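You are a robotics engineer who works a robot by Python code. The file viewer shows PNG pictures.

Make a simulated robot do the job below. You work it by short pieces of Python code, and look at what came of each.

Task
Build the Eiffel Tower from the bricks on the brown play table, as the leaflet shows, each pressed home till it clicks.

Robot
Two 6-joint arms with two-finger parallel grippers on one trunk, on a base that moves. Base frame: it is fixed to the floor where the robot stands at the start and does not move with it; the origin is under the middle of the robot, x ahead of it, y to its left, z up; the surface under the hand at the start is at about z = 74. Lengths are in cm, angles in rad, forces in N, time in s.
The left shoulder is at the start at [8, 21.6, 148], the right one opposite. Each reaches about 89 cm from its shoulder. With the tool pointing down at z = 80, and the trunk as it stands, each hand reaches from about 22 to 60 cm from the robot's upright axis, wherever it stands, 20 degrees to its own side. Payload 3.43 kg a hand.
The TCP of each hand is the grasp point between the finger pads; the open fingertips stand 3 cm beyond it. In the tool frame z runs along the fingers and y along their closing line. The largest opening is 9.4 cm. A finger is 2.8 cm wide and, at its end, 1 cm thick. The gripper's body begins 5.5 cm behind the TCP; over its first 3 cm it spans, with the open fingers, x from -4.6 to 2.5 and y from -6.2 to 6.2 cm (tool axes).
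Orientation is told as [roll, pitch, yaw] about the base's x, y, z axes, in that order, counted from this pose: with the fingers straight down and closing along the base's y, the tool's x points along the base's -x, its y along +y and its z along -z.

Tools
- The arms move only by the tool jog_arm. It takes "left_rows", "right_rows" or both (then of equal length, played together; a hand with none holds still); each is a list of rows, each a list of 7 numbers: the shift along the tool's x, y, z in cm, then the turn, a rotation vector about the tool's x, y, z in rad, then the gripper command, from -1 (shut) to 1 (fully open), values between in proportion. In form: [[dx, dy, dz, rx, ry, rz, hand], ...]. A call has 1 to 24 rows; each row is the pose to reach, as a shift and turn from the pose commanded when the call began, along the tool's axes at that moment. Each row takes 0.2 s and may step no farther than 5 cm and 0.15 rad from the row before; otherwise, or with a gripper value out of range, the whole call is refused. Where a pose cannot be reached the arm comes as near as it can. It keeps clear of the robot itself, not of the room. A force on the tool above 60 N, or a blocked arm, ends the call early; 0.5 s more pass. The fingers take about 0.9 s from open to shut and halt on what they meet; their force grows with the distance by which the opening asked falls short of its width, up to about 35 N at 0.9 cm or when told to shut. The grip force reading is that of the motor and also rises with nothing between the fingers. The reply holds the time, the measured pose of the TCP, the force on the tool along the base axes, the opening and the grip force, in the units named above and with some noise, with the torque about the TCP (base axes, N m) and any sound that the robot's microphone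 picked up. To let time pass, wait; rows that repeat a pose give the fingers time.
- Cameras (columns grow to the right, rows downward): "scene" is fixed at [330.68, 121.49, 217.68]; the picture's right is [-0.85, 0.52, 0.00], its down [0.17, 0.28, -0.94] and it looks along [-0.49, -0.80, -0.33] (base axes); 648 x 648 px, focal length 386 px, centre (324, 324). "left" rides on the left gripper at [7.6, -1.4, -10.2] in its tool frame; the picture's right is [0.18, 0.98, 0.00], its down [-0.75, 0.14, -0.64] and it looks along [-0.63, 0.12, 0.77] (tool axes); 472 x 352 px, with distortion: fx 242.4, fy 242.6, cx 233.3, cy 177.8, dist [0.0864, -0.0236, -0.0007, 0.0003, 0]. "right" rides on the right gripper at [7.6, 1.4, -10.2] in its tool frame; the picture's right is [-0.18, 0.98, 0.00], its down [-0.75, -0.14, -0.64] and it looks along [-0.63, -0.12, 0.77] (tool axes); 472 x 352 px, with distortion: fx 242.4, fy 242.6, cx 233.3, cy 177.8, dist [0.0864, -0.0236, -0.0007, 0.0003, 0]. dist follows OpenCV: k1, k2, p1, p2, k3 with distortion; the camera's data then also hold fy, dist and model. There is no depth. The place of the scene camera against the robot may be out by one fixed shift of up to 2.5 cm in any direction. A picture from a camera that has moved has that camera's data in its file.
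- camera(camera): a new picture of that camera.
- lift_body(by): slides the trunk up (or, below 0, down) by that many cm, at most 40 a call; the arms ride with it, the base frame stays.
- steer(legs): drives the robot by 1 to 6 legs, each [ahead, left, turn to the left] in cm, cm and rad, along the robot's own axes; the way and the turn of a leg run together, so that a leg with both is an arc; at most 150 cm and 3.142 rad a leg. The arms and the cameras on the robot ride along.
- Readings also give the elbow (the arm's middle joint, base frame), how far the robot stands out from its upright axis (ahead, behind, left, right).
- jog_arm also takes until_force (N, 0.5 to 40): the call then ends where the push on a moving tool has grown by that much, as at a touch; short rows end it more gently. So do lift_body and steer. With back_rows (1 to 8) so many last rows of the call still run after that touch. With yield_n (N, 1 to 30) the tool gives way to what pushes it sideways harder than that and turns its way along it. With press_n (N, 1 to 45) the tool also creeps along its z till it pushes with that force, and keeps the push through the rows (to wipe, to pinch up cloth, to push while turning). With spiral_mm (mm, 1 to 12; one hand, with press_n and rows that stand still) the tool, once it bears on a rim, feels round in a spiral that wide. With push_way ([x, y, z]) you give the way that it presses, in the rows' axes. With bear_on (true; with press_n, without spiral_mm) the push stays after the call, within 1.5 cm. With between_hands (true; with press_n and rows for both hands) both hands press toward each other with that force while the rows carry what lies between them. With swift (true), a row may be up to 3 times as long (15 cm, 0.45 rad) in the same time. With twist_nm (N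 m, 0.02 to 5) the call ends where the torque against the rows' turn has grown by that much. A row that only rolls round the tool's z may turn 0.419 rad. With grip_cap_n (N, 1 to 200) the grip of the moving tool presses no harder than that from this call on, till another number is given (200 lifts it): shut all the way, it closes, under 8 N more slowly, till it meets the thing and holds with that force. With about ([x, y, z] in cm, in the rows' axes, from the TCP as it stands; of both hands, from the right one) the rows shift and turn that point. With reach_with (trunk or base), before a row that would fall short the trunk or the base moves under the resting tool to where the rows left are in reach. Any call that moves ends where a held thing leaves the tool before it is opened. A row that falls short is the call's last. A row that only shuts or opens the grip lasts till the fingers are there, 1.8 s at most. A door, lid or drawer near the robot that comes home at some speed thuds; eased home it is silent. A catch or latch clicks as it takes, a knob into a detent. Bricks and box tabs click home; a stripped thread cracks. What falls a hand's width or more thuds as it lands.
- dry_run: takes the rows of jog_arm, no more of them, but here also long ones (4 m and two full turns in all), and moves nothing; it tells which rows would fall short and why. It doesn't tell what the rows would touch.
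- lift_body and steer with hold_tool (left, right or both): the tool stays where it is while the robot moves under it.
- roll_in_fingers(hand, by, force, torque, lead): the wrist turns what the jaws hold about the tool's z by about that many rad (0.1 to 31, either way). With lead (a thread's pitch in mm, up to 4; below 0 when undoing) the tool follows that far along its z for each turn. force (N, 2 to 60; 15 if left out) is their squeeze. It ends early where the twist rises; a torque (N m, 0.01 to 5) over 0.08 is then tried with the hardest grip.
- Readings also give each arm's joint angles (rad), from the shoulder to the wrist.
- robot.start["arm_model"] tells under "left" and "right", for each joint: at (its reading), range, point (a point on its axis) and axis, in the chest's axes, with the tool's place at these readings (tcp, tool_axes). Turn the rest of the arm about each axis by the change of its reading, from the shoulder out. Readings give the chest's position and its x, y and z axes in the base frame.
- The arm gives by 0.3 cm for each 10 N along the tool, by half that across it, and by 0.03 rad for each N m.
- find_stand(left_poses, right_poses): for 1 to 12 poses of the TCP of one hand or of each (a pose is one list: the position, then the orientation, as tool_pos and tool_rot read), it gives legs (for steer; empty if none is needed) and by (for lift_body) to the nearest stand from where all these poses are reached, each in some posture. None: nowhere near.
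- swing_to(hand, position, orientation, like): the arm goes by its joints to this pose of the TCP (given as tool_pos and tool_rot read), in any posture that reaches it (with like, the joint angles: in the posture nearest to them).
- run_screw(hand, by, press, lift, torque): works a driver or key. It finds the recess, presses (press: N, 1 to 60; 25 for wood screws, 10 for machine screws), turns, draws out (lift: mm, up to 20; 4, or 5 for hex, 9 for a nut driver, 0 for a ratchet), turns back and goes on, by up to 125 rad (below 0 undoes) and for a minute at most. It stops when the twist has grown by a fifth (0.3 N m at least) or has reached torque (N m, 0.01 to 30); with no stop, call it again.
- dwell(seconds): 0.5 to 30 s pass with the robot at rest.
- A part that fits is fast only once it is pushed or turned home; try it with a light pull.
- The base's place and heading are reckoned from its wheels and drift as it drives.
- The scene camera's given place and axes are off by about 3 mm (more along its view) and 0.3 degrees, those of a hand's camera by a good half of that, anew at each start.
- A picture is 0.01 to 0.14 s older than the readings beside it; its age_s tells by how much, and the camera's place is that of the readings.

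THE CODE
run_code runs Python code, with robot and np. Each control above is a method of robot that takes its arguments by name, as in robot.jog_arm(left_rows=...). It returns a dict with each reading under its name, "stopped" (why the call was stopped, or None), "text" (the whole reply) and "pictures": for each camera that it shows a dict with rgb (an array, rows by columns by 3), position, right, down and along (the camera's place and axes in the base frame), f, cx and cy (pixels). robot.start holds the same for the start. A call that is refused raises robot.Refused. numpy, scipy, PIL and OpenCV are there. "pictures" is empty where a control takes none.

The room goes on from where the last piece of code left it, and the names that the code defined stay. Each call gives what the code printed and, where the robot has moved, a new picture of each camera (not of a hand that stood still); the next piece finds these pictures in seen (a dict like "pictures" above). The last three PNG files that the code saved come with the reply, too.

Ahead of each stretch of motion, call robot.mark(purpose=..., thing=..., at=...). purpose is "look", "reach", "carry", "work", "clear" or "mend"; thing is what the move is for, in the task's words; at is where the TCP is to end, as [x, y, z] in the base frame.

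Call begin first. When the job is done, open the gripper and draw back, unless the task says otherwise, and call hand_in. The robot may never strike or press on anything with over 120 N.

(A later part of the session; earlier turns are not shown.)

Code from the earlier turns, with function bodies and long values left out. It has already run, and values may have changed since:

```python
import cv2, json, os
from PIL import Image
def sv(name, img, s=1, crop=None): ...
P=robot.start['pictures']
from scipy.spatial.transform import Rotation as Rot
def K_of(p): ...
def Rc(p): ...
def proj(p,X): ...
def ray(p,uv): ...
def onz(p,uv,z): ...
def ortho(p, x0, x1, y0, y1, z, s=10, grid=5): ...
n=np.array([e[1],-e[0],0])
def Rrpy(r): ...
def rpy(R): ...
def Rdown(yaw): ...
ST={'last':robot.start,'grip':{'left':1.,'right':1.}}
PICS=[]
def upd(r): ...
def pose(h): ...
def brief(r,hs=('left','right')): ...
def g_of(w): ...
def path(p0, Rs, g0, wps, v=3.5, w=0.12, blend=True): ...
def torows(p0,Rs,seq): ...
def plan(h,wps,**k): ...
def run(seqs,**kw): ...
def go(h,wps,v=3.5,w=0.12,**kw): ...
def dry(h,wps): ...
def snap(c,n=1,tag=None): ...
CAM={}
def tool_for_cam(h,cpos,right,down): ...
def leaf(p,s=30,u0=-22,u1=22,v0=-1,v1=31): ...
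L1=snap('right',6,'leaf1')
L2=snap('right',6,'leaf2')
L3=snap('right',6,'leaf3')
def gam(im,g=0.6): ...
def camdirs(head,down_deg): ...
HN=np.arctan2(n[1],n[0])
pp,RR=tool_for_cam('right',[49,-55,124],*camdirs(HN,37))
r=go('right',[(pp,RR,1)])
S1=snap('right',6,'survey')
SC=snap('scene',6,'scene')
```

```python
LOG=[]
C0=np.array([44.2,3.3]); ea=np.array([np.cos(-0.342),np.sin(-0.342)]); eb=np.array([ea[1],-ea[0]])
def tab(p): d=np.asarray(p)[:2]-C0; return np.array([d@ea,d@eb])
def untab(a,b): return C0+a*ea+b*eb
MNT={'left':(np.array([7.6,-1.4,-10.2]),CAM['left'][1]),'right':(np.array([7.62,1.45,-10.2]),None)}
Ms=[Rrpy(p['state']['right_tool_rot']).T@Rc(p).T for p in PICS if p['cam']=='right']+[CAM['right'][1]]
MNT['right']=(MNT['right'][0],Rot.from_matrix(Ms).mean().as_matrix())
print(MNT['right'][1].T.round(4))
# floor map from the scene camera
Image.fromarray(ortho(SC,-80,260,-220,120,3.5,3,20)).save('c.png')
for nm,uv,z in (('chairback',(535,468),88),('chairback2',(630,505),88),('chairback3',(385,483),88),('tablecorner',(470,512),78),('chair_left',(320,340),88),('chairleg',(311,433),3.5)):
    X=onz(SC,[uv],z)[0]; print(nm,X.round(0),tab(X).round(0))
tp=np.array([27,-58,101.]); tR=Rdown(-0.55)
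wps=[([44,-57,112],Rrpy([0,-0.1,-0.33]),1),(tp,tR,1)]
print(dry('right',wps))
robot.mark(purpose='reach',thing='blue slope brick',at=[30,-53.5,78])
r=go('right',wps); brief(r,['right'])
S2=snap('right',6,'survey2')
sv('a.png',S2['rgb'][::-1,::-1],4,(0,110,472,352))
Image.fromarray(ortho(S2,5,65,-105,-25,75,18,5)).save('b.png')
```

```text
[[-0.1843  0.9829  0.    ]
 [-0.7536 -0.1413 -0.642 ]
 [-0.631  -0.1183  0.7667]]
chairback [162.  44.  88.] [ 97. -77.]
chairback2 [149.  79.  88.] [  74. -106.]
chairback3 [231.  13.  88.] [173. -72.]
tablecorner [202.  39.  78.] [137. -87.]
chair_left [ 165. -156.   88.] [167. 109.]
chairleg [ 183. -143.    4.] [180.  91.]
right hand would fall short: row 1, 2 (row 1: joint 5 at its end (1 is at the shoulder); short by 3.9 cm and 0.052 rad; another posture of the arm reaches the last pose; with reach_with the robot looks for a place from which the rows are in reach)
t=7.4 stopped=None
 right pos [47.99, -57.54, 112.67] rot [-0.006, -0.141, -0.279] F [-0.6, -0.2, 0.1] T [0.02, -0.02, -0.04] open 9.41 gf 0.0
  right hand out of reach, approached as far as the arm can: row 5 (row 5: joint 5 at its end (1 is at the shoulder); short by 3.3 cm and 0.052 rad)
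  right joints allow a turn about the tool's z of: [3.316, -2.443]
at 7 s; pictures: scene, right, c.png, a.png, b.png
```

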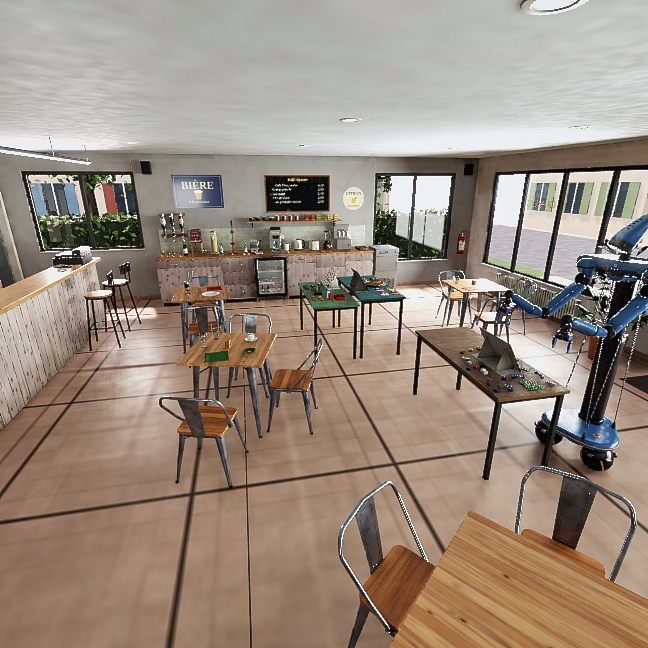

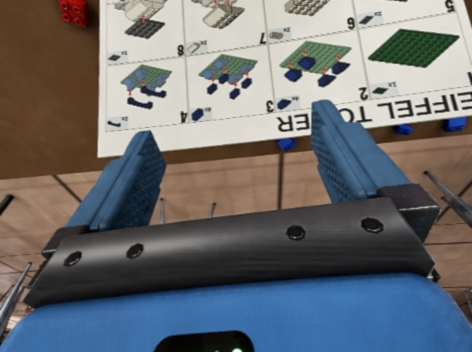

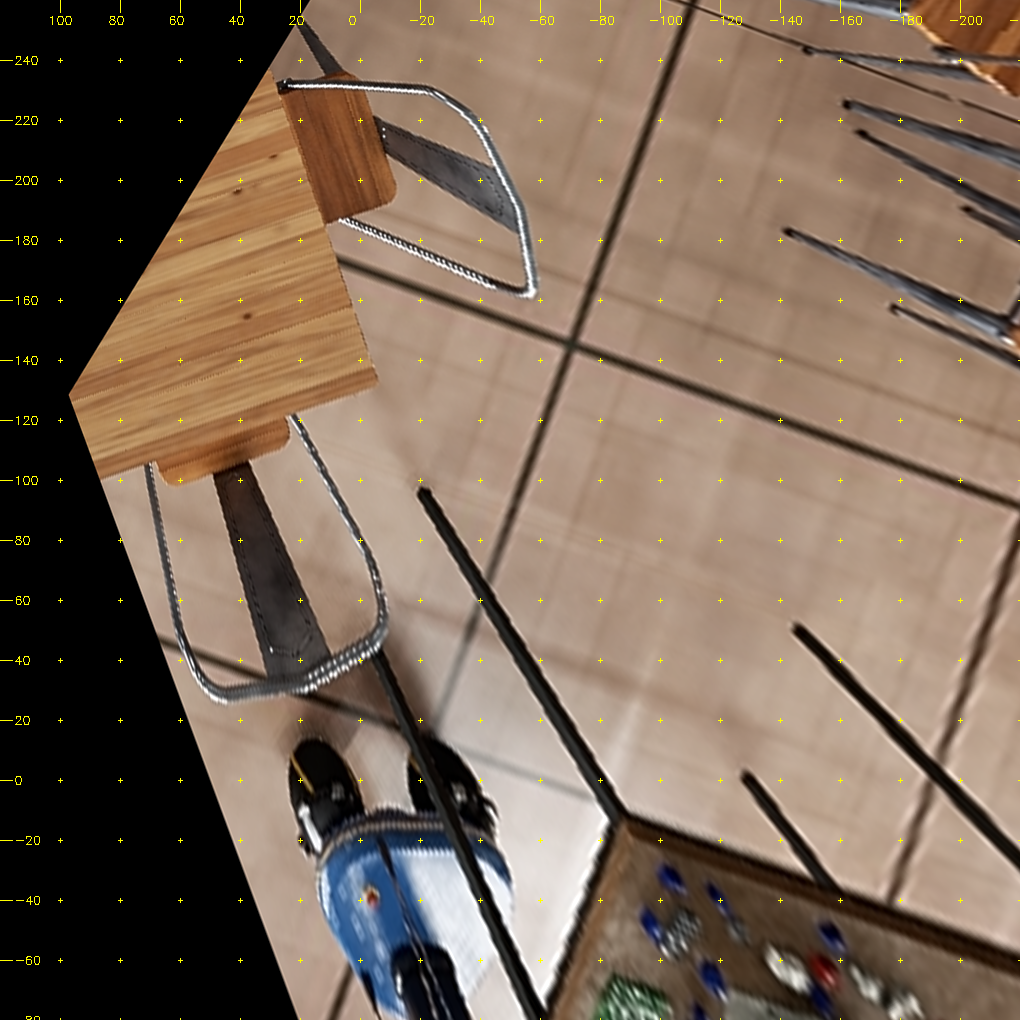

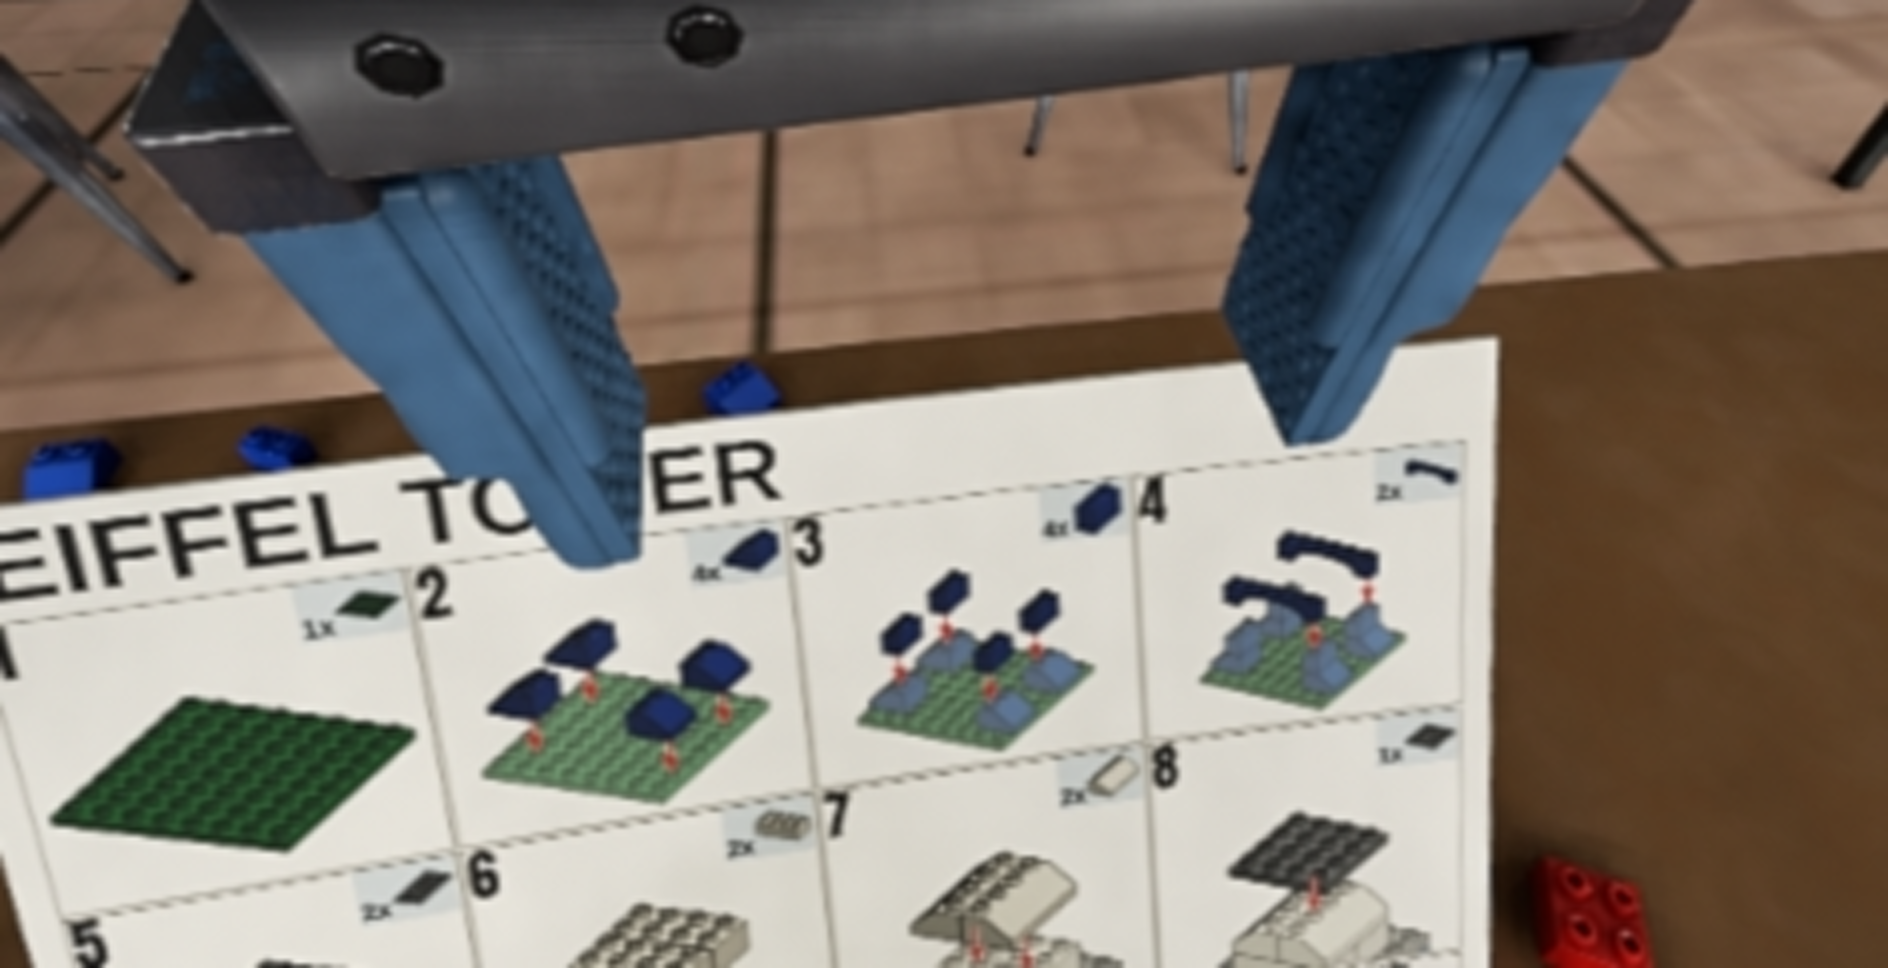

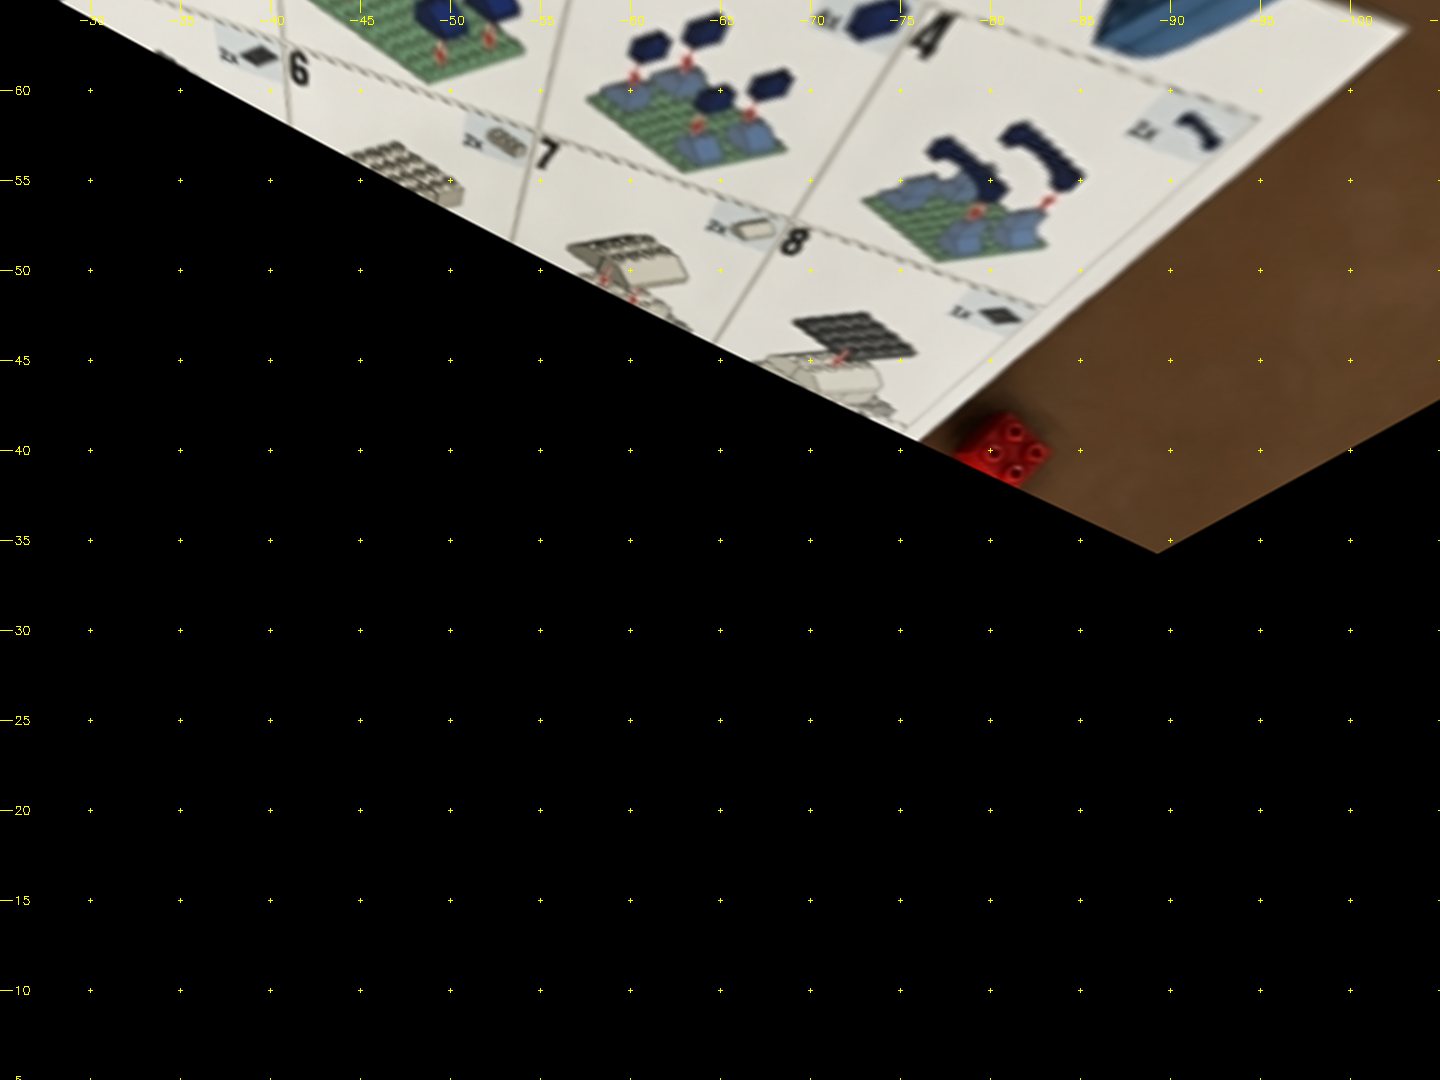

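```python
AM=robot.start['arm_model']
JI=[0,1,3,4,5,6]
def fk_chest(h,q):
    m=AM[h]; R=np.eye(3); t=np.zeros(3); pts=[]; axs=[]
    for i in range(7):
        p=np.array(m['point'][i]); a=np.array(m['axis'][i])
        pts.append(R@p+t); axs.append(R@a)
        if i==2: continue
        a=a/np.linalg.norm(a); Ri=Rot.from_rotvec(a*(q[i]-m['at'][i])).as_matrix()
        t=t+R@(p-Ri@p); R=R@Ri
    return R@np.array(m['tcp'])+t, R@np.array(m['tool_axes']).T, np.array(pts), np.array(axs)
def chest(st=None):
    st=st or ST['last']; return np.array(st['chest position'],float),np.array(st['chest axes'],float).T
def fk(h,q,ch=None):
    c,Rch=ch or chest(); p,R,pts,axs=fk_chest(h,q)
    return Rch@p+c,Rch@R,pts@Rch.T+c
def ik(h,p,R,q0,ch=None,it=60):
    c,Rch=ch or chest(); pt=Rch.T@(np.array(p)-c); Rt=Rch.T@R
    q=np.array(q0,float); rg=np.array(AM[h]['range'])
    for k in range(it):
        pc,Rc_,pts,axs=fk_chest(h,q)
        er=np.r_[pt-pc,20*Rot.from_matrix(Rt@Rc_.T).as_rotvec()]
        if np.linalg.norm(er)<1e-3: break
        J=np.array([np.r_[np.cross(axs[i],pc-pts[i]),20*axs[i]] for i in JI]).T
        dq=np.linalg.solve(J.T@J+0.5*np.eye(6),J.T@er); dq*=min(1,0.4/np.abs(dq).max())
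        q[JI]+=dq; q=np.clip(q,rg[:,0],rg[:,1])
    mar=np.minimum(q-rg[:,0],rg[:,1]-q)[JI]
    return q,np.linalg.norm(er),mar
def checkseq(h,seq,ch=None,q=None,verbose=False):
    q=np.array(ST['last'][h+'_joint angles']) if q is None else q; worst=0; mm=np.full(6,9.)
    for p,R,g in seq:
        q,er,mar=ik(h,p,R,q,ch); worst=max(worst,er); mm=np.minimum(mm,mar)
        if verbose: print(np.round(p,1),q.round(2),round(er,2))
    return worst,mm.round(2),q
for p in PICS:
    if p['cam']!='right': continue
    s=p['state']; pf,Rf,_=fk('right',s['right_joint angles'],chest(s))
    Rt=Rc(p).T@MNT['right'][1].T; pt=p['position']-Rt@MNT['right'][0]
    print(p['tag'],'read-fk',(s['right_tool_pos']-pf).round(2),(s['right_tool_rot']-rpy(Rf)).round(4),'cam-fk',(pt-pf).round(2),(rpy(Rt)-rpy(Rf)).round(4), s['chest position'])
tp=np.array([26,-58,97.]); tR=Rdown(-0.55)
wps=[([37,-56,104],Rrpy([0,-0.15,-0.36]),1),(tp,tR,1)]
sq=plan('right',wps); print(checkseq('right',sq,verbose=True))
print(robot.dry_run(right_rows=torows(*pose('right'),sq))['text'])
```

```text
leaf1 read-fk [-0.09 -0.13 -0.16] [ 0.0015  0.0017 -0.0024] cam-fk [-0.14 -0.1  -0.27] [-0.0003 -0.0001 -0.0022] [-0.0, 0.04, 148.09]
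leaf2 read-fk [ 0.04 -0.13 -0.28] [ 0.0009 -0.0003 -0.0006] cam-fk [-0.01 -0.04 -0.11] [ 0.001   0.0011 -0.0014] [-0.01, 0.05, 148.09]
leaf3 read-fk [-0.   -0.07  0.01] [-0.0003 -0.0018  0.0011] cam-fk [ 0.02 -0.   -0.13] [ 0.0008 -0.001   0.0006] [-0.01, 0.04, 148.09]
survey read-fk [-0.   -0.21 -0.17] [-0.0014  0.001  -0.001 ] cam-fk [-0.01 -0.15 -0.22] [ 0.001   0.0007 -0.0006] [-0.0, 0.04, 148.09]
survey2 read-fk [ 0.07 -0.05 -0.23] [0.0009 0.0005 0.0002] cam-fk [-0.09  0.03 -0.13] [-0.0008  0.0002  0.001 ] [0.04, 0.04, 148.09]
[ 46.7 -57.4 111.6] [ 0.77  0.52  0.    1.61  0.07 -1.99 -0.45] 0.0
[ 44.  -57.  109.5] [ 0.8   0.44  0.    1.67  0.07 -1.98 -0.46] 0.0
[ 41.3 -56.6 107.4] [ 0.84  0.36  0.    1.72  0.08 -1.95 -0.48] 0.0
[ 38.7 -56.2 105.3] [ 0.88  0.29  0.    1.76  0.08 -1.92 -0.5 ] 0.0
[ 36.  -56.2 103.3] [ 0.93  0.23  0.    1.78  0.08 -1.89 -0.52] 0.0
[ 33.1 -56.7 101.5] [ 0.98  0.2   0.    1.76  0.06 -1.88 -0.53] 0.0
[ 30.3 -57.2  99.7] [ 1.03  0.17  0.    1.74  0.04 -1.86 -0.54] 0.0
[ 27.4 -57.7  97.9] [ 1.08  0.16  0.    1.7   0.01 -1.84 -0.56] 0.0
[ 26. -58.  97.] [ 1.11  0.15  0.    1.68  0.   -1.83 -0.56] 0.0
(np.float64(0.0004785164387717685), array([0.75, 1.3 , 0.79, 2.78, 0.01, 2.44]), array([ 1.11275278e+00,  1.49537918e-01,  0.00000000e+00,  1.68447229e+00,
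        3.11595552e-04, -1.83396848e+00, -5.62677607e-01]))
every row is in reach
at 7 s; pictures: scene
```

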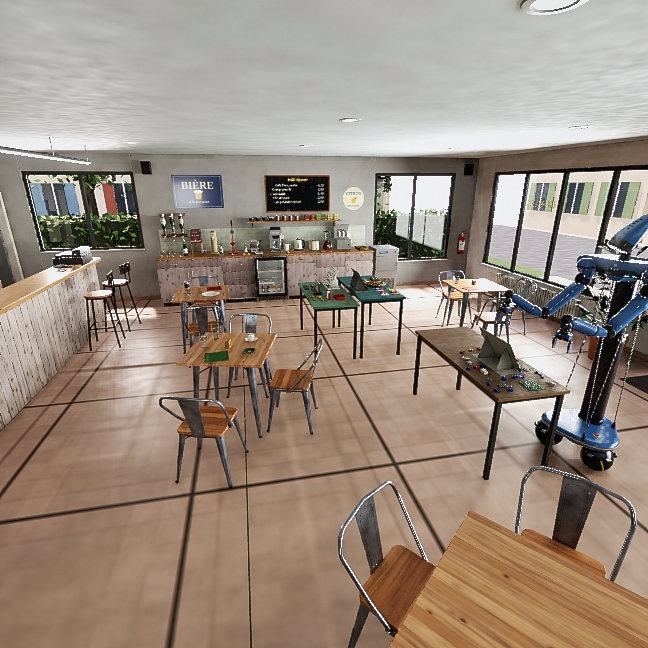

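```python
CMD={'left':None,'right':None}
def run(seqs,check=True,base=None,**kw):
    n=max(len(s) for s in seqs.values())
    seqs={h:s+[s[-1]]*(n-len(s)) for h,s in seqs.items()}
    base=dict(base or {h:pose(h) for h in seqs})
    nch=int(np.ceil(n/24)); sz=int(np.ceil(n/nch))
    for i in range(0,n,sz):
        a={h+'_rows':torows(*base[h],s[i:i+sz]) for h,s in seqs.items()}
        if check:
            t=robot.dry_run(**a)['text']
            if 'every row is in reach' not in t: raise RuntimeError(t)
        r=upd(robot.jog_arm(**a,**kw))
        LOG.append((a,kw,{k:v for k,v in r.items() if k!='pictures'},{h:s[i:i+sz][-1] for h,s in seqs.items()}))
        for h,s in seqs.items():
            e_=s[i:i+sz][-1]; ST['grip'][h]=e_[2]; base[h]=e_[:2]
        if r['stopped']: break
    return r
robot.mark(purpose='reach',thing='blue slope brick',at=[30,-53.5,78])
r=run({'right':sq}); brief(r,['right'])
S3=snap('right',6,'survey3')
sv('a.png',S3['rgb'][::-1,::-1],4,(0,110,472,352))
Image.fromarray(ortho(S3,5,65,-105,-25,75,18,5)).save('b.png')
```

```text
t=9.7 stopped=None
 right pos [25.66, -57.91, 97.25] rot [-0.006, -0.001, -0.551] F [0.2, 0.2, -0.7] T [0.02, 0.0, 0.01] open 9.41 gf 0.1
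  right joints allow a turn about the tool's z of: [3.491, -2.443]
at 10 s; pictures: scene, right, a.png, b.png
```

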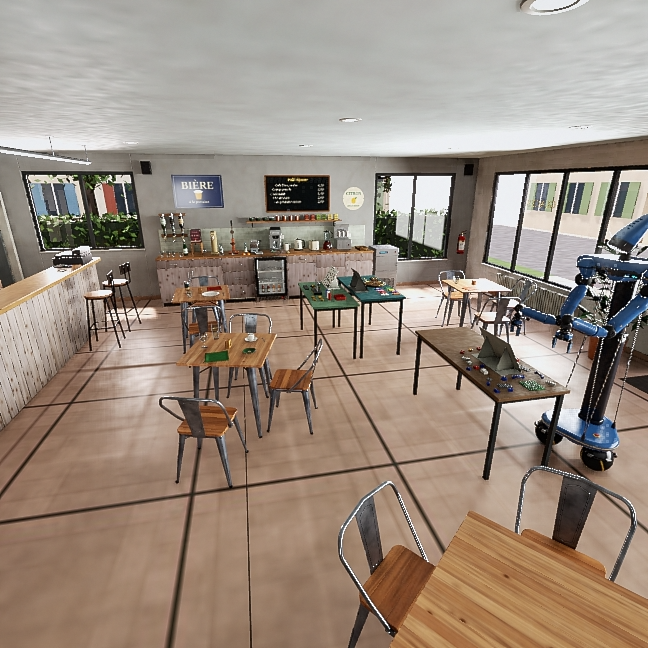

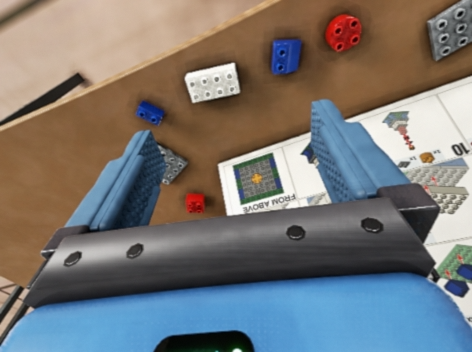

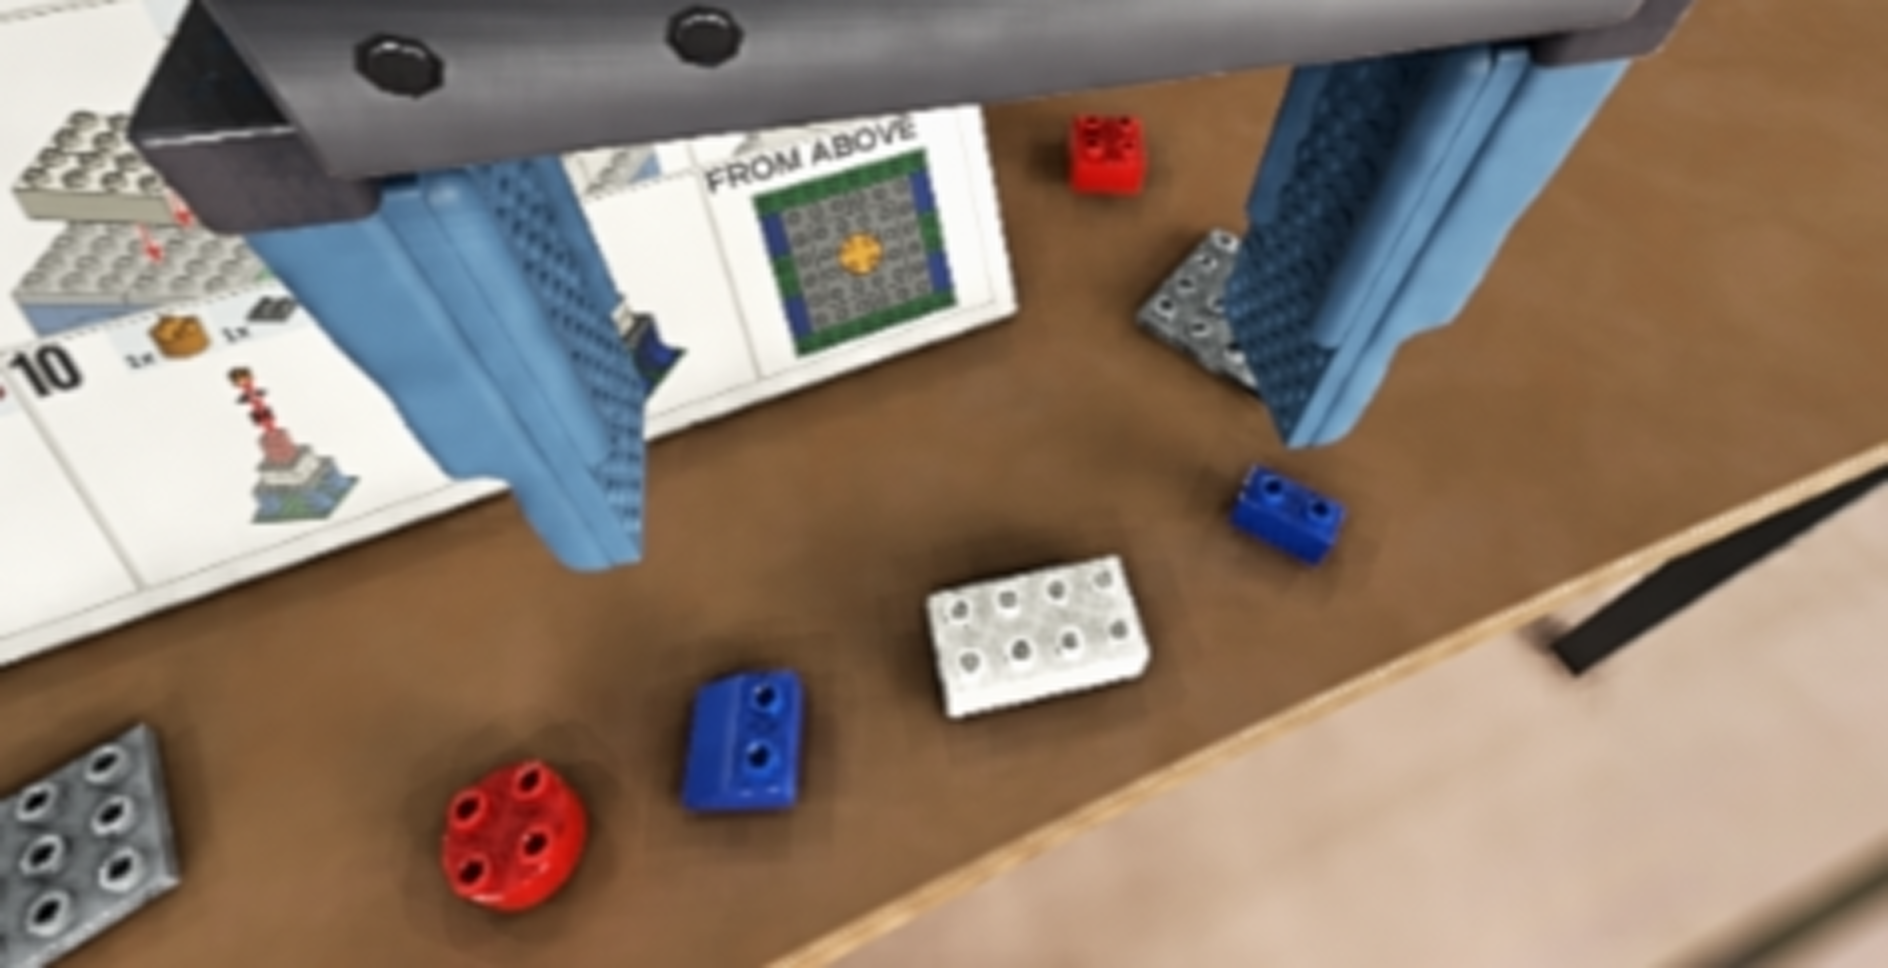

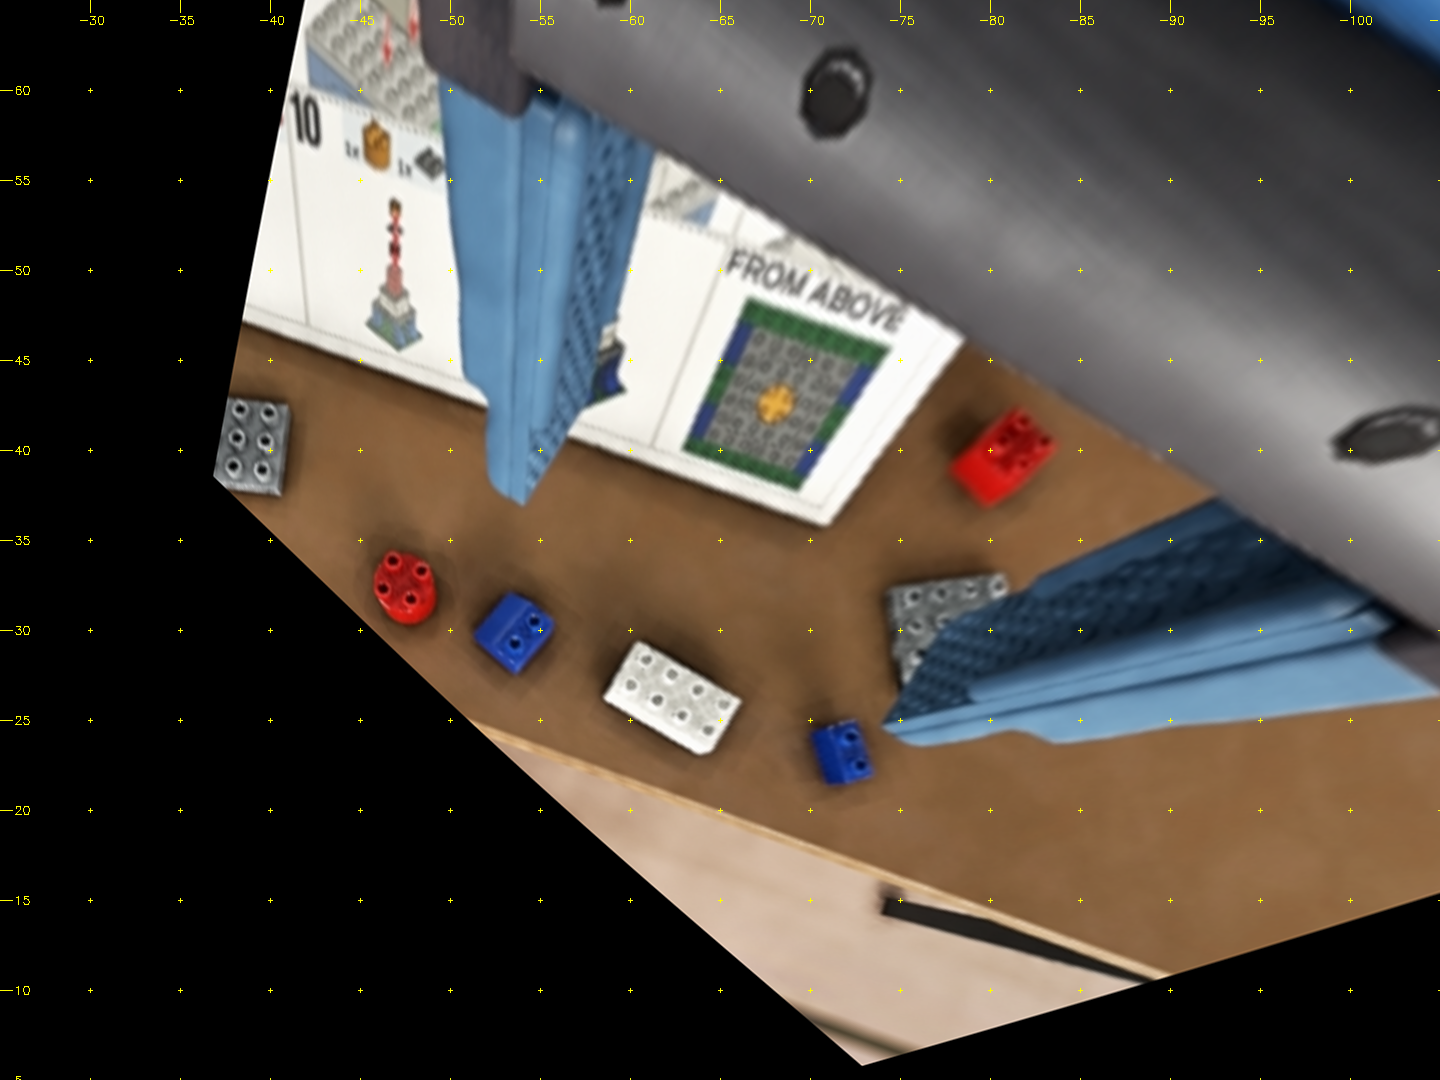

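```python
from scipy.spatial import ConvexHull
from scipy.ndimage import map_coordinates
from scipy.optimize import least_squares
G=dict(P=1.6,H=1.92,h=0.64,rs=0.48,hs=0.36,rh=0.3,gap=0.02,lip=0.34)
def planes_of(V):
    return np.unique(np.round(ConvexHull(V).equations,5),axis=0)
def seg(a,b,ds=0.2,tag=0):
    a=np.array(a,float);b=np.array(b,float);L=np.linalg.norm(b-a);k=max(1,int(L/ds))
    t=(np.arange(k)+.5)/k
    if L>0.8: t=t[(t*L>0.12)&(t*L<L-0.12)]
    return np.c_[a+t[:,None]*(b-a),np.tile((b-a)/L,(len(t),1)),np.full(len(t),tag)]
def circ(c,r,k,tag):
    t=(np.arange(k)+.5)/k*2*np.pi
    return np.c_[c[0]+r*np.cos(t),c[1]+r*np.sin(t),np.full(k,c[2]),-np.sin(t),np.cos(t),np.zeros(k),np.full(k,tag)]
def cylV(c,r,z0,z1,k=10):
    t=np.arange(k)/k*2*np.pi
    return np.r_[np.c_[c[0]+r*np.cos(t),c[1]+r*np.sin(t),np.full(k,z0)],np.c_[c[0]+r*np.cos(t),c[1]+r*np.sin(t),np.full(k,z1)]]
def prism(prof,y0,y1):
    A_=[(x,y0,z) for x,z in prof];B_=[(x,y1,z) for x,z in prof];E=[]
    for i in range(len(prof)):
        j=(i+1)%len(prof); E+=[seg(A_[i],A_[j]),seg(B_[i],B_[j]),seg(A_[i],B_[i])]
    return np.array(A_+B_,float),E
def make(kind):
    Pp,H,h,g=G['P'],G['H'],G['h'],G['gap']; t,nx,ny=kind
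    X=nx*Pp/2-g;Y=ny*Pp/2-g; top=h if t=='plate' else H
    st=[((i-(nx-1)/2)*Pp,(j-(ny-1)/2)*Pp,top) for i in range(nx) for j in range(ny)]
    if t in('plate','brick'):
        V,E=prism([(-X,0),(X,0),(X,top),(-X,top)],-Y,Y); S=[V]
    elif t=='slope':   # low side at +x
        V,E=prism([(-X,0),(X,0),(X,G['lip']),(0,top),(-X,top)],-Y,Y); S=[V]; st=[s for s in st if s[0]<0]
    elif t=='round':
        S=[cylV((0,0),X,0,top,32)]; E=[circ((0,0,top),X,48,0),circ((0,0,0),X,48,0)]
    elif t=='arch':
        xi=X-Pp+g; S=[];E=[]
        for pr_ in ([(-X,0),(-xi,0),(-xi,top),(-X,top)],[(xi,0),(X,0),(X,top),(xi,top)],[(-xi,top-.5),(xi,top-.5),(xi,top),(-xi,top)]):
            S.append(prism(pr_,-Y,Y)[0])
        for y in(-Y,Y):
            E+=[seg((-X,y,top),(X,y,top))]
            for s in(-1,1): E+=[seg((s*X,y,0),(s*X,y,top)),seg((s*X,y,0),(s*xi,y,0))]
        for s in(-1,1): E+=[seg((s*X,-Y,0),(s*X,Y,0)),seg((s*X,-Y,top),(s*X,Y,top))]
    sol=[(V,planes_of(V)) for V in S]
    for s in st:
        V=cylV(s,G['rs'],top,top+G['hs']); sol.append((V,planes_of(V)))
        E+=[circ((s[0],s[1],top+G['hs']),G['rs'],12,1),circ((s[0],s[1],top+G['hs']),G['rh'],10,2)]
    return dict(E=np.vstack(E),S=sol,studs=np.array(st),top=top,kind=kind)
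def T4(R=np.eye(3),t=(0,0,0)):
    T=np.eye(4);T[:3,:3]=R;T[:3,3]=t;return T
def Rz(a): return Rot.from_euler('z',a).as_matrix()
def Tz(x,y,z,yaw): return T4(Rz(yaw),(x,y,z))
def xf(m,T):
    R,t=T[:3,:3],T[:3,3]; E=m['E'].copy(); E[:,:3]=E[:,:3]@R.T+t; E[:,3:6]=E[:,3:6]@R.T
    S=[]
    for V,Pl in m['S']:
        N=Pl[:,:3]@R.T; S.append((V@R.T+t,np.c_[N,Pl[:,3]-N@t]))
    return dict(E=E,S=S)
def merge(ms): return dict(E=np.vstack([m['E'] for m in ms]),S=sum([m['S'] for m in ms],[]))
def hidden(X,cam,S,eps=0.03):
    D=cam-X; L=np.linalg.norm(D,axis=1); D=D/L[:,None]; out=np.zeros(len(X),bool)
    for V,Pl in S:
        c=V.mean(0); rad=np.linalg.norm(V-c,axis=1).max()
        w=c-X; tt=(w*D).sum(1); idx=np.nonzero(((w*w).sum(1)-tt*tt<rad*rad)&(tt>-rad)&~out)[0]
        if not len(idx): continue
        num=-(X[idx]@Pl[:,:3].T+Pl[:,3]+eps); den=D[idx]@Pl[:,:3].T
        den=np.where(np.abs(den)<1e-9,1e-9,den); t=num/den
        t0=np.where(den<0,t,-1e9).max(1); t1=np.where(den>0,t,1e9).min(1)
        out[idx[(t1>np.maximum(t0,0))&(t0<L[idx])]]=True
    return out
def toolT(p):
    h=p['cam']; Rt=Rc(p).T@MNT[h][1].T; return T4(Rt,p['position']-Rt@MNT[h][0])
def boxS(x0,x1,y0,y1,z0,z1):
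    V=np.array([(x,y,z) for x in(x0,x1) for y in(y0,y1) for z in(z0,z1)],float); return (V,planes_of(V))
def fingersS(p,mg=0.12):
    w=p['state'][p['cam']+'_opening']/2; S=[]
    for s in(-1,1):
        V=np.array([(x,s*y,z) for x,y,z in [(-1.4-mg,w-0.05,3+mg),(1.4+mg,w-0.05,3+mg),(-1.4-mg,w+1+mg,3+mg),(1.4+mg,w+1+mg,3+mg),(-1.5-mg,w-0.05,-5.5),(1.5+mg,w-0.05,-5.5),(-1.5-mg,w+2.6,-5.5),(1.5+mg,w+2.6,-5.5),(1.4+mg,w+2,0.6),(-1.4-mg,w+2,0.6)]])
        S.append((V,planes_of(V)))
    S.append(boxS(-4.6,2.6,-7,7,-9,-5.2))
    return xf(dict(E=np.zeros((0,7)),S=S),toolT(p))['S']
def feat(p):
    if 'feat' not in p:
        f=np.sqrt(p['rgb'].astype(np.float32)/255+0.01)*255
        p['feat']=cv2.GaussianBlur(f,(0,0),0.5)
    return p['feat']
def visible(p,m,occ):
    E=m['E']; uv=proj(p,E[:,:3]); Hh,Ww=p['rgb'].shape[:2]
    ok=(uv[:,0]>3)&(uv[:,0]<Ww-4)&(uv[:,1]>3)&(uv[:,1]<Hh-4)&((E[:,:3]-p['position'])@Rc(p)[2]>1)
    idx=np.nonzero(ok)[0]
    return idx[~hidden(E[idx,:3],p['position'],m['S']+occ)]
def search(p,E,rng):
    uv=proj(p,E[:,:3]); tv=proj(p,E[:,:3]+0.02*E[:,3:6])-uv; tv/=np.linalg.norm(tv,axis=1,keepdims=True)+1e-9
    nv=np.c_[-tv[:,1],tv[:,0]]; s=np.arange(-rng-1,rng+1.01,0.25); F=feat(p)
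    pr=0
    for o in(-.7,0,.7):
        Q=uv[:,None]+s[None,:,None]*nv[:,None]+o*tv[:,None]
        pr=pr+cv2.remap(F,Q[...,0].astype(np.float32),Q[...,1].astype(np.float32),cv2.INTER_CUBIC)/3
    g=np.linalg.norm(pr[:,4:]-pr[:,:-4],axis=2); s=s[2:-2]
    pk=np.zeros_like(g); pk[:,1:-1]=np.where((g[:,1:-1]>=g[:,2:])&(g[:,1:-1]>g[:,:-2]),g[:,1:-1],0)
    k=np.clip((pk*np.exp(-0.5*(s/(rng*0.7))**2)).argmax(1),1,len(s)-2); i=np.arange(len(k))
    a,b,c=g[i,k-1],g[i,k],g[i,k+1]; d=s[k]+0.25*np.clip(0.5*(a-c)/(a-2*b+c-1e-9),-1,1)
    return uv+d[:,None]*nv,nv,np.clip((pk[i,k]-3)/15,0,1)
def dT(x,T):
    R=Rot.from_rotvec(x[3:6]).as_matrix(); return T4(R@T[:3,:3],T[:3,3]+x[:3])
def fit(pics,m,T,dof=(0,1,5),rngs=(4,3,2,1.5,1.2,1.2),occ=[],wt=(1,0.4,0.6),prior=None,fing=True):
    if isinstance(pics,dict): pics=[pics]
    dof=list(dof); T0=T.copy(); x=np.zeros(6)
    for rng in rngs:
        mw=xf(m,dT(x,T0)); obs=[]
        for p in pics:
            idx=visible(p,mw,occ+(fingersS(p) if fing else []))
            if len(idx)<3: continue
            q,nv,w=search(p,mw['E'][idx],rng); w=w*np.array(wt)[m['E'][idx,6].astype(int)]
            obs.append((p,m['E'][idx,:3],q,nv,w))
        def res(xx):
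            y=np.zeros(6); y[dof]=xx; Tt=dT(y,T0)
            return np.concatenate([((proj(p,X@Tt[:3,:3].T+Tt[:3,3])-q)*nv).sum(1) for p,X,q,nv,w in obs])
        W=np.concatenate([o[4] for o in obs]); xx=x[dof].copy()
        for it in range(5):
            r_=res(xx); J=np.array([(res(xx+1e-4*np.eye(len(dof))[k])-r_)/1e-4 for k in range(len(dof))]).T
            ww=W/(1+(r_/(0.35*rng))**2)
            Hs=J.T@(J*ww[:,None])+1e-3*np.eye(len(dof)); gr=J.T@(ww*r_)
            if prior is not None: Hs+=np.diag(1/np.array(prior)**2); gr+=xx/np.array(prior)**2
            xx-=np.linalg.solve(Hs,gr)
        x[dof]=xx
    r_=res(xx); rms=np.sqrt((ww*r_**2).sum()/ww.sum())
    return dT(x,T0),dict(rms=round(float(rms),2),n=len(r_),w=round(float(ww.sum()),0),sd=np.sqrt(np.diag(np.linalg.inv(Hs))).round(3))
def coarse(p,m,T,dxy=1.0,dyaw=0.2,occ=[],step=0.1,ystep=0.04):
    F=cv2.GaussianBlur(feat(p),(0,0),0.7); gx=cv2.Sobel(F,cv2.CV_32F,1,0)/8; gy=cv2.Sobel(F,cv2.CV_32F,0,1)/8
    best=(-1,None); o=np.arange(-dxy,dxy+1e-6,step); OX,OY=[a.ravel() for a in np.meshgrid(o,o)]
    for ya in np.arange(-dyaw,dyaw+1e-6,ystep):
        Tt=dT(np.array([0,0,0,0,0,ya]),T); mw=xf(m,Tt); E=mw['E'][visible(p,mw,occ+fingersS(p))]
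        if len(E)>500: E=E[np.random.RandomState(0).choice(len(E),500,replace=False)]
        uv=proj(p,E[:,:3]); tv=proj(p,E[:,:3]+0.02*E[:,3:6])-uv; tv/=np.linalg.norm(tv,axis=1,keepdims=True)+1e-9
        jx=(proj(p,E[:,:3]+[.5,0,0])-proj(p,E[:,:3]-[.5,0,0])); jy=(proj(p,E[:,:3]+[0,.5,0])-proj(p,E[:,:3]-[0,.5,0]))
        Q=(uv[None]+OX[:,None,None]*jx+OY[:,None,None]*jy).astype(np.float32)
        a=cv2.remap(gx,Q[...,0],Q[...,1],cv2.INTER_LINEAR); b=cv2.remap(gy,Q[...,0],Q[...,1],cv2.INTER_LINEAR)
        gn=np.linalg.norm(-a*tv[None,:,1,None]+b*tv[None,:,0,None],axis=2); gt=np.linalg.norm(a*tv[None,:,0,None]+b*tv[None,:,1,None],axis=2)
        w=np.array([1,.4,.6])[E[:,6].astype(int)]
        sc=(np.tanh((gn-0.7*gt)/15)*w).sum(1)/w.sum(); k=sc.argmax()
        if sc[k]>best[0]: best=(sc[k],dT(np.array([OX[k],OY[k],0,0,0,ya]),T))
    return best[1]
def xyzyaw(T): return np.r_[T[:3,3],np.arctan2(T[1,0],T[0,0])]
def overlay(p,items,size=600,occ=[],pad=14,g=0.7,box=None,raw=False):
    ms=[xf(m,T) for m,T in items]; mw=merge(ms); idx=visible(p,mw,occ+fingersS(p)); E=mw['E'][idx]
    uv=proj(p,E[:,:3])
    if box is None:
        lo=np.maximum(uv.min(0)-pad,0).astype(int); hi=np.minimum(uv.max(0)+pad,[472,352]).astype(int)
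    else: lo=np.array(box[:2]);hi=np.array(box[2:])
    s=size/max(hi-lo); im=cv2.resize(gam(p['rgb'][lo[1]:hi[1],lo[0]:hi[0]],g),None,fx=s,fy=s,interpolation=cv2.INTER_CUBIC); im0=im.copy()
    for (u,v),t in zip((uv-lo+.5)*s-.5,E[:,6]):
        cv2.circle(im,(int(u*16),int(v*16)),20,[(255,255,0),(0,255,255),(255,0,255)][int(t)],-1,cv2.LINE_AA,4)
    return tile([im0[::-1,::-1],im[::-1,::-1]]) if raw else im[::-1,::-1]
def tile(ims):
    Hh=max(i.shape[0] for i in ims); return np.hstack([np.pad(i,((0,Hh-i.shape[0]),(0,4),(0,0))) for i in ims])
def save(name,im): Image.fromarray(np.ascontiguousarray(im)).save(name)
for h in('left','right'): P[h]['cam']=h; P[h]['state']=robot.start
KIND=dict(green=('plate',8,8),slope=('slope',2,2),b12=('brick',1,2),arch=('arch',6,1),p36=('plate',3,6),b24=('brick',4,2),ws=('slope',2,4),p44=('plate',4,4),b22=('brick',2,2),round=('round',2,2),p22=('plate',2,2))
M={k:make(v) for k,v in KIND.items()}
ims=[];ims2=[]
for nm,k,x,y,ya in (('S1','slope',30,-53.4,0.85),('W1','b24',26.3,-62.3,1.0),('G1','p36',40.6,-35.7,-0.08)):
    T=Tz(x,y,74,ya); T=coarse(P['right'],M[k],T,1,0.3)
    T,info=fit([P['right'],S3],M[k],T,dof=(0,1,2,5)); print(nm,xyzyaw(T).round(3),info)
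    ims.append(overlay(P['right'],[(M[k],T)],500)); ims2.append(overlay(S3,[(M[k],T)],500))
save('a.png',tile(ims)); save('b.png',tile(ims2))
T=coarse(P['left'],M['green'],Tz(63.6,-15.3,74,-0.342),0.7,0.04)
T,info=fit(P['left'],M['green'],T,dof=(0,1,2,5)); print('green',xyzyaw(T).round(3),info); TG=T
save('c.png',overlay(P['left'],[(M['green'],T)],800,raw=True))
```

```text
S1 [ 30.102 -53.439  73.724   0.857] {'rms': 0.43, 'n': 298, 'w': 108.0, 'sd': array([0.021, 0.021, 0.069, 0.012])}
W1 [ 26.256 -62.186  73.853   1.038] {'rms': 0.42, 'n': 629, 'w': 201.0, 'sd': array([0.012, 0.029, 0.053, 0.005])}
G1 [ 41.107 -35.682  73.771  -0.116] {'rms': 0.36, 'n': 823, 'w': 306.0, 'sd': array([0.028, 0.016, 0.05 , 0.004])}
green [ 63.459 -15.211  74.003  -0.356] {'rms': 0.41, 'n': 1540, 'w': 441.0, 'sd': array([0.029, 0.017, 0.075, 0.002])}
at 10 s; pictures: a.png, b.png, c.png
```

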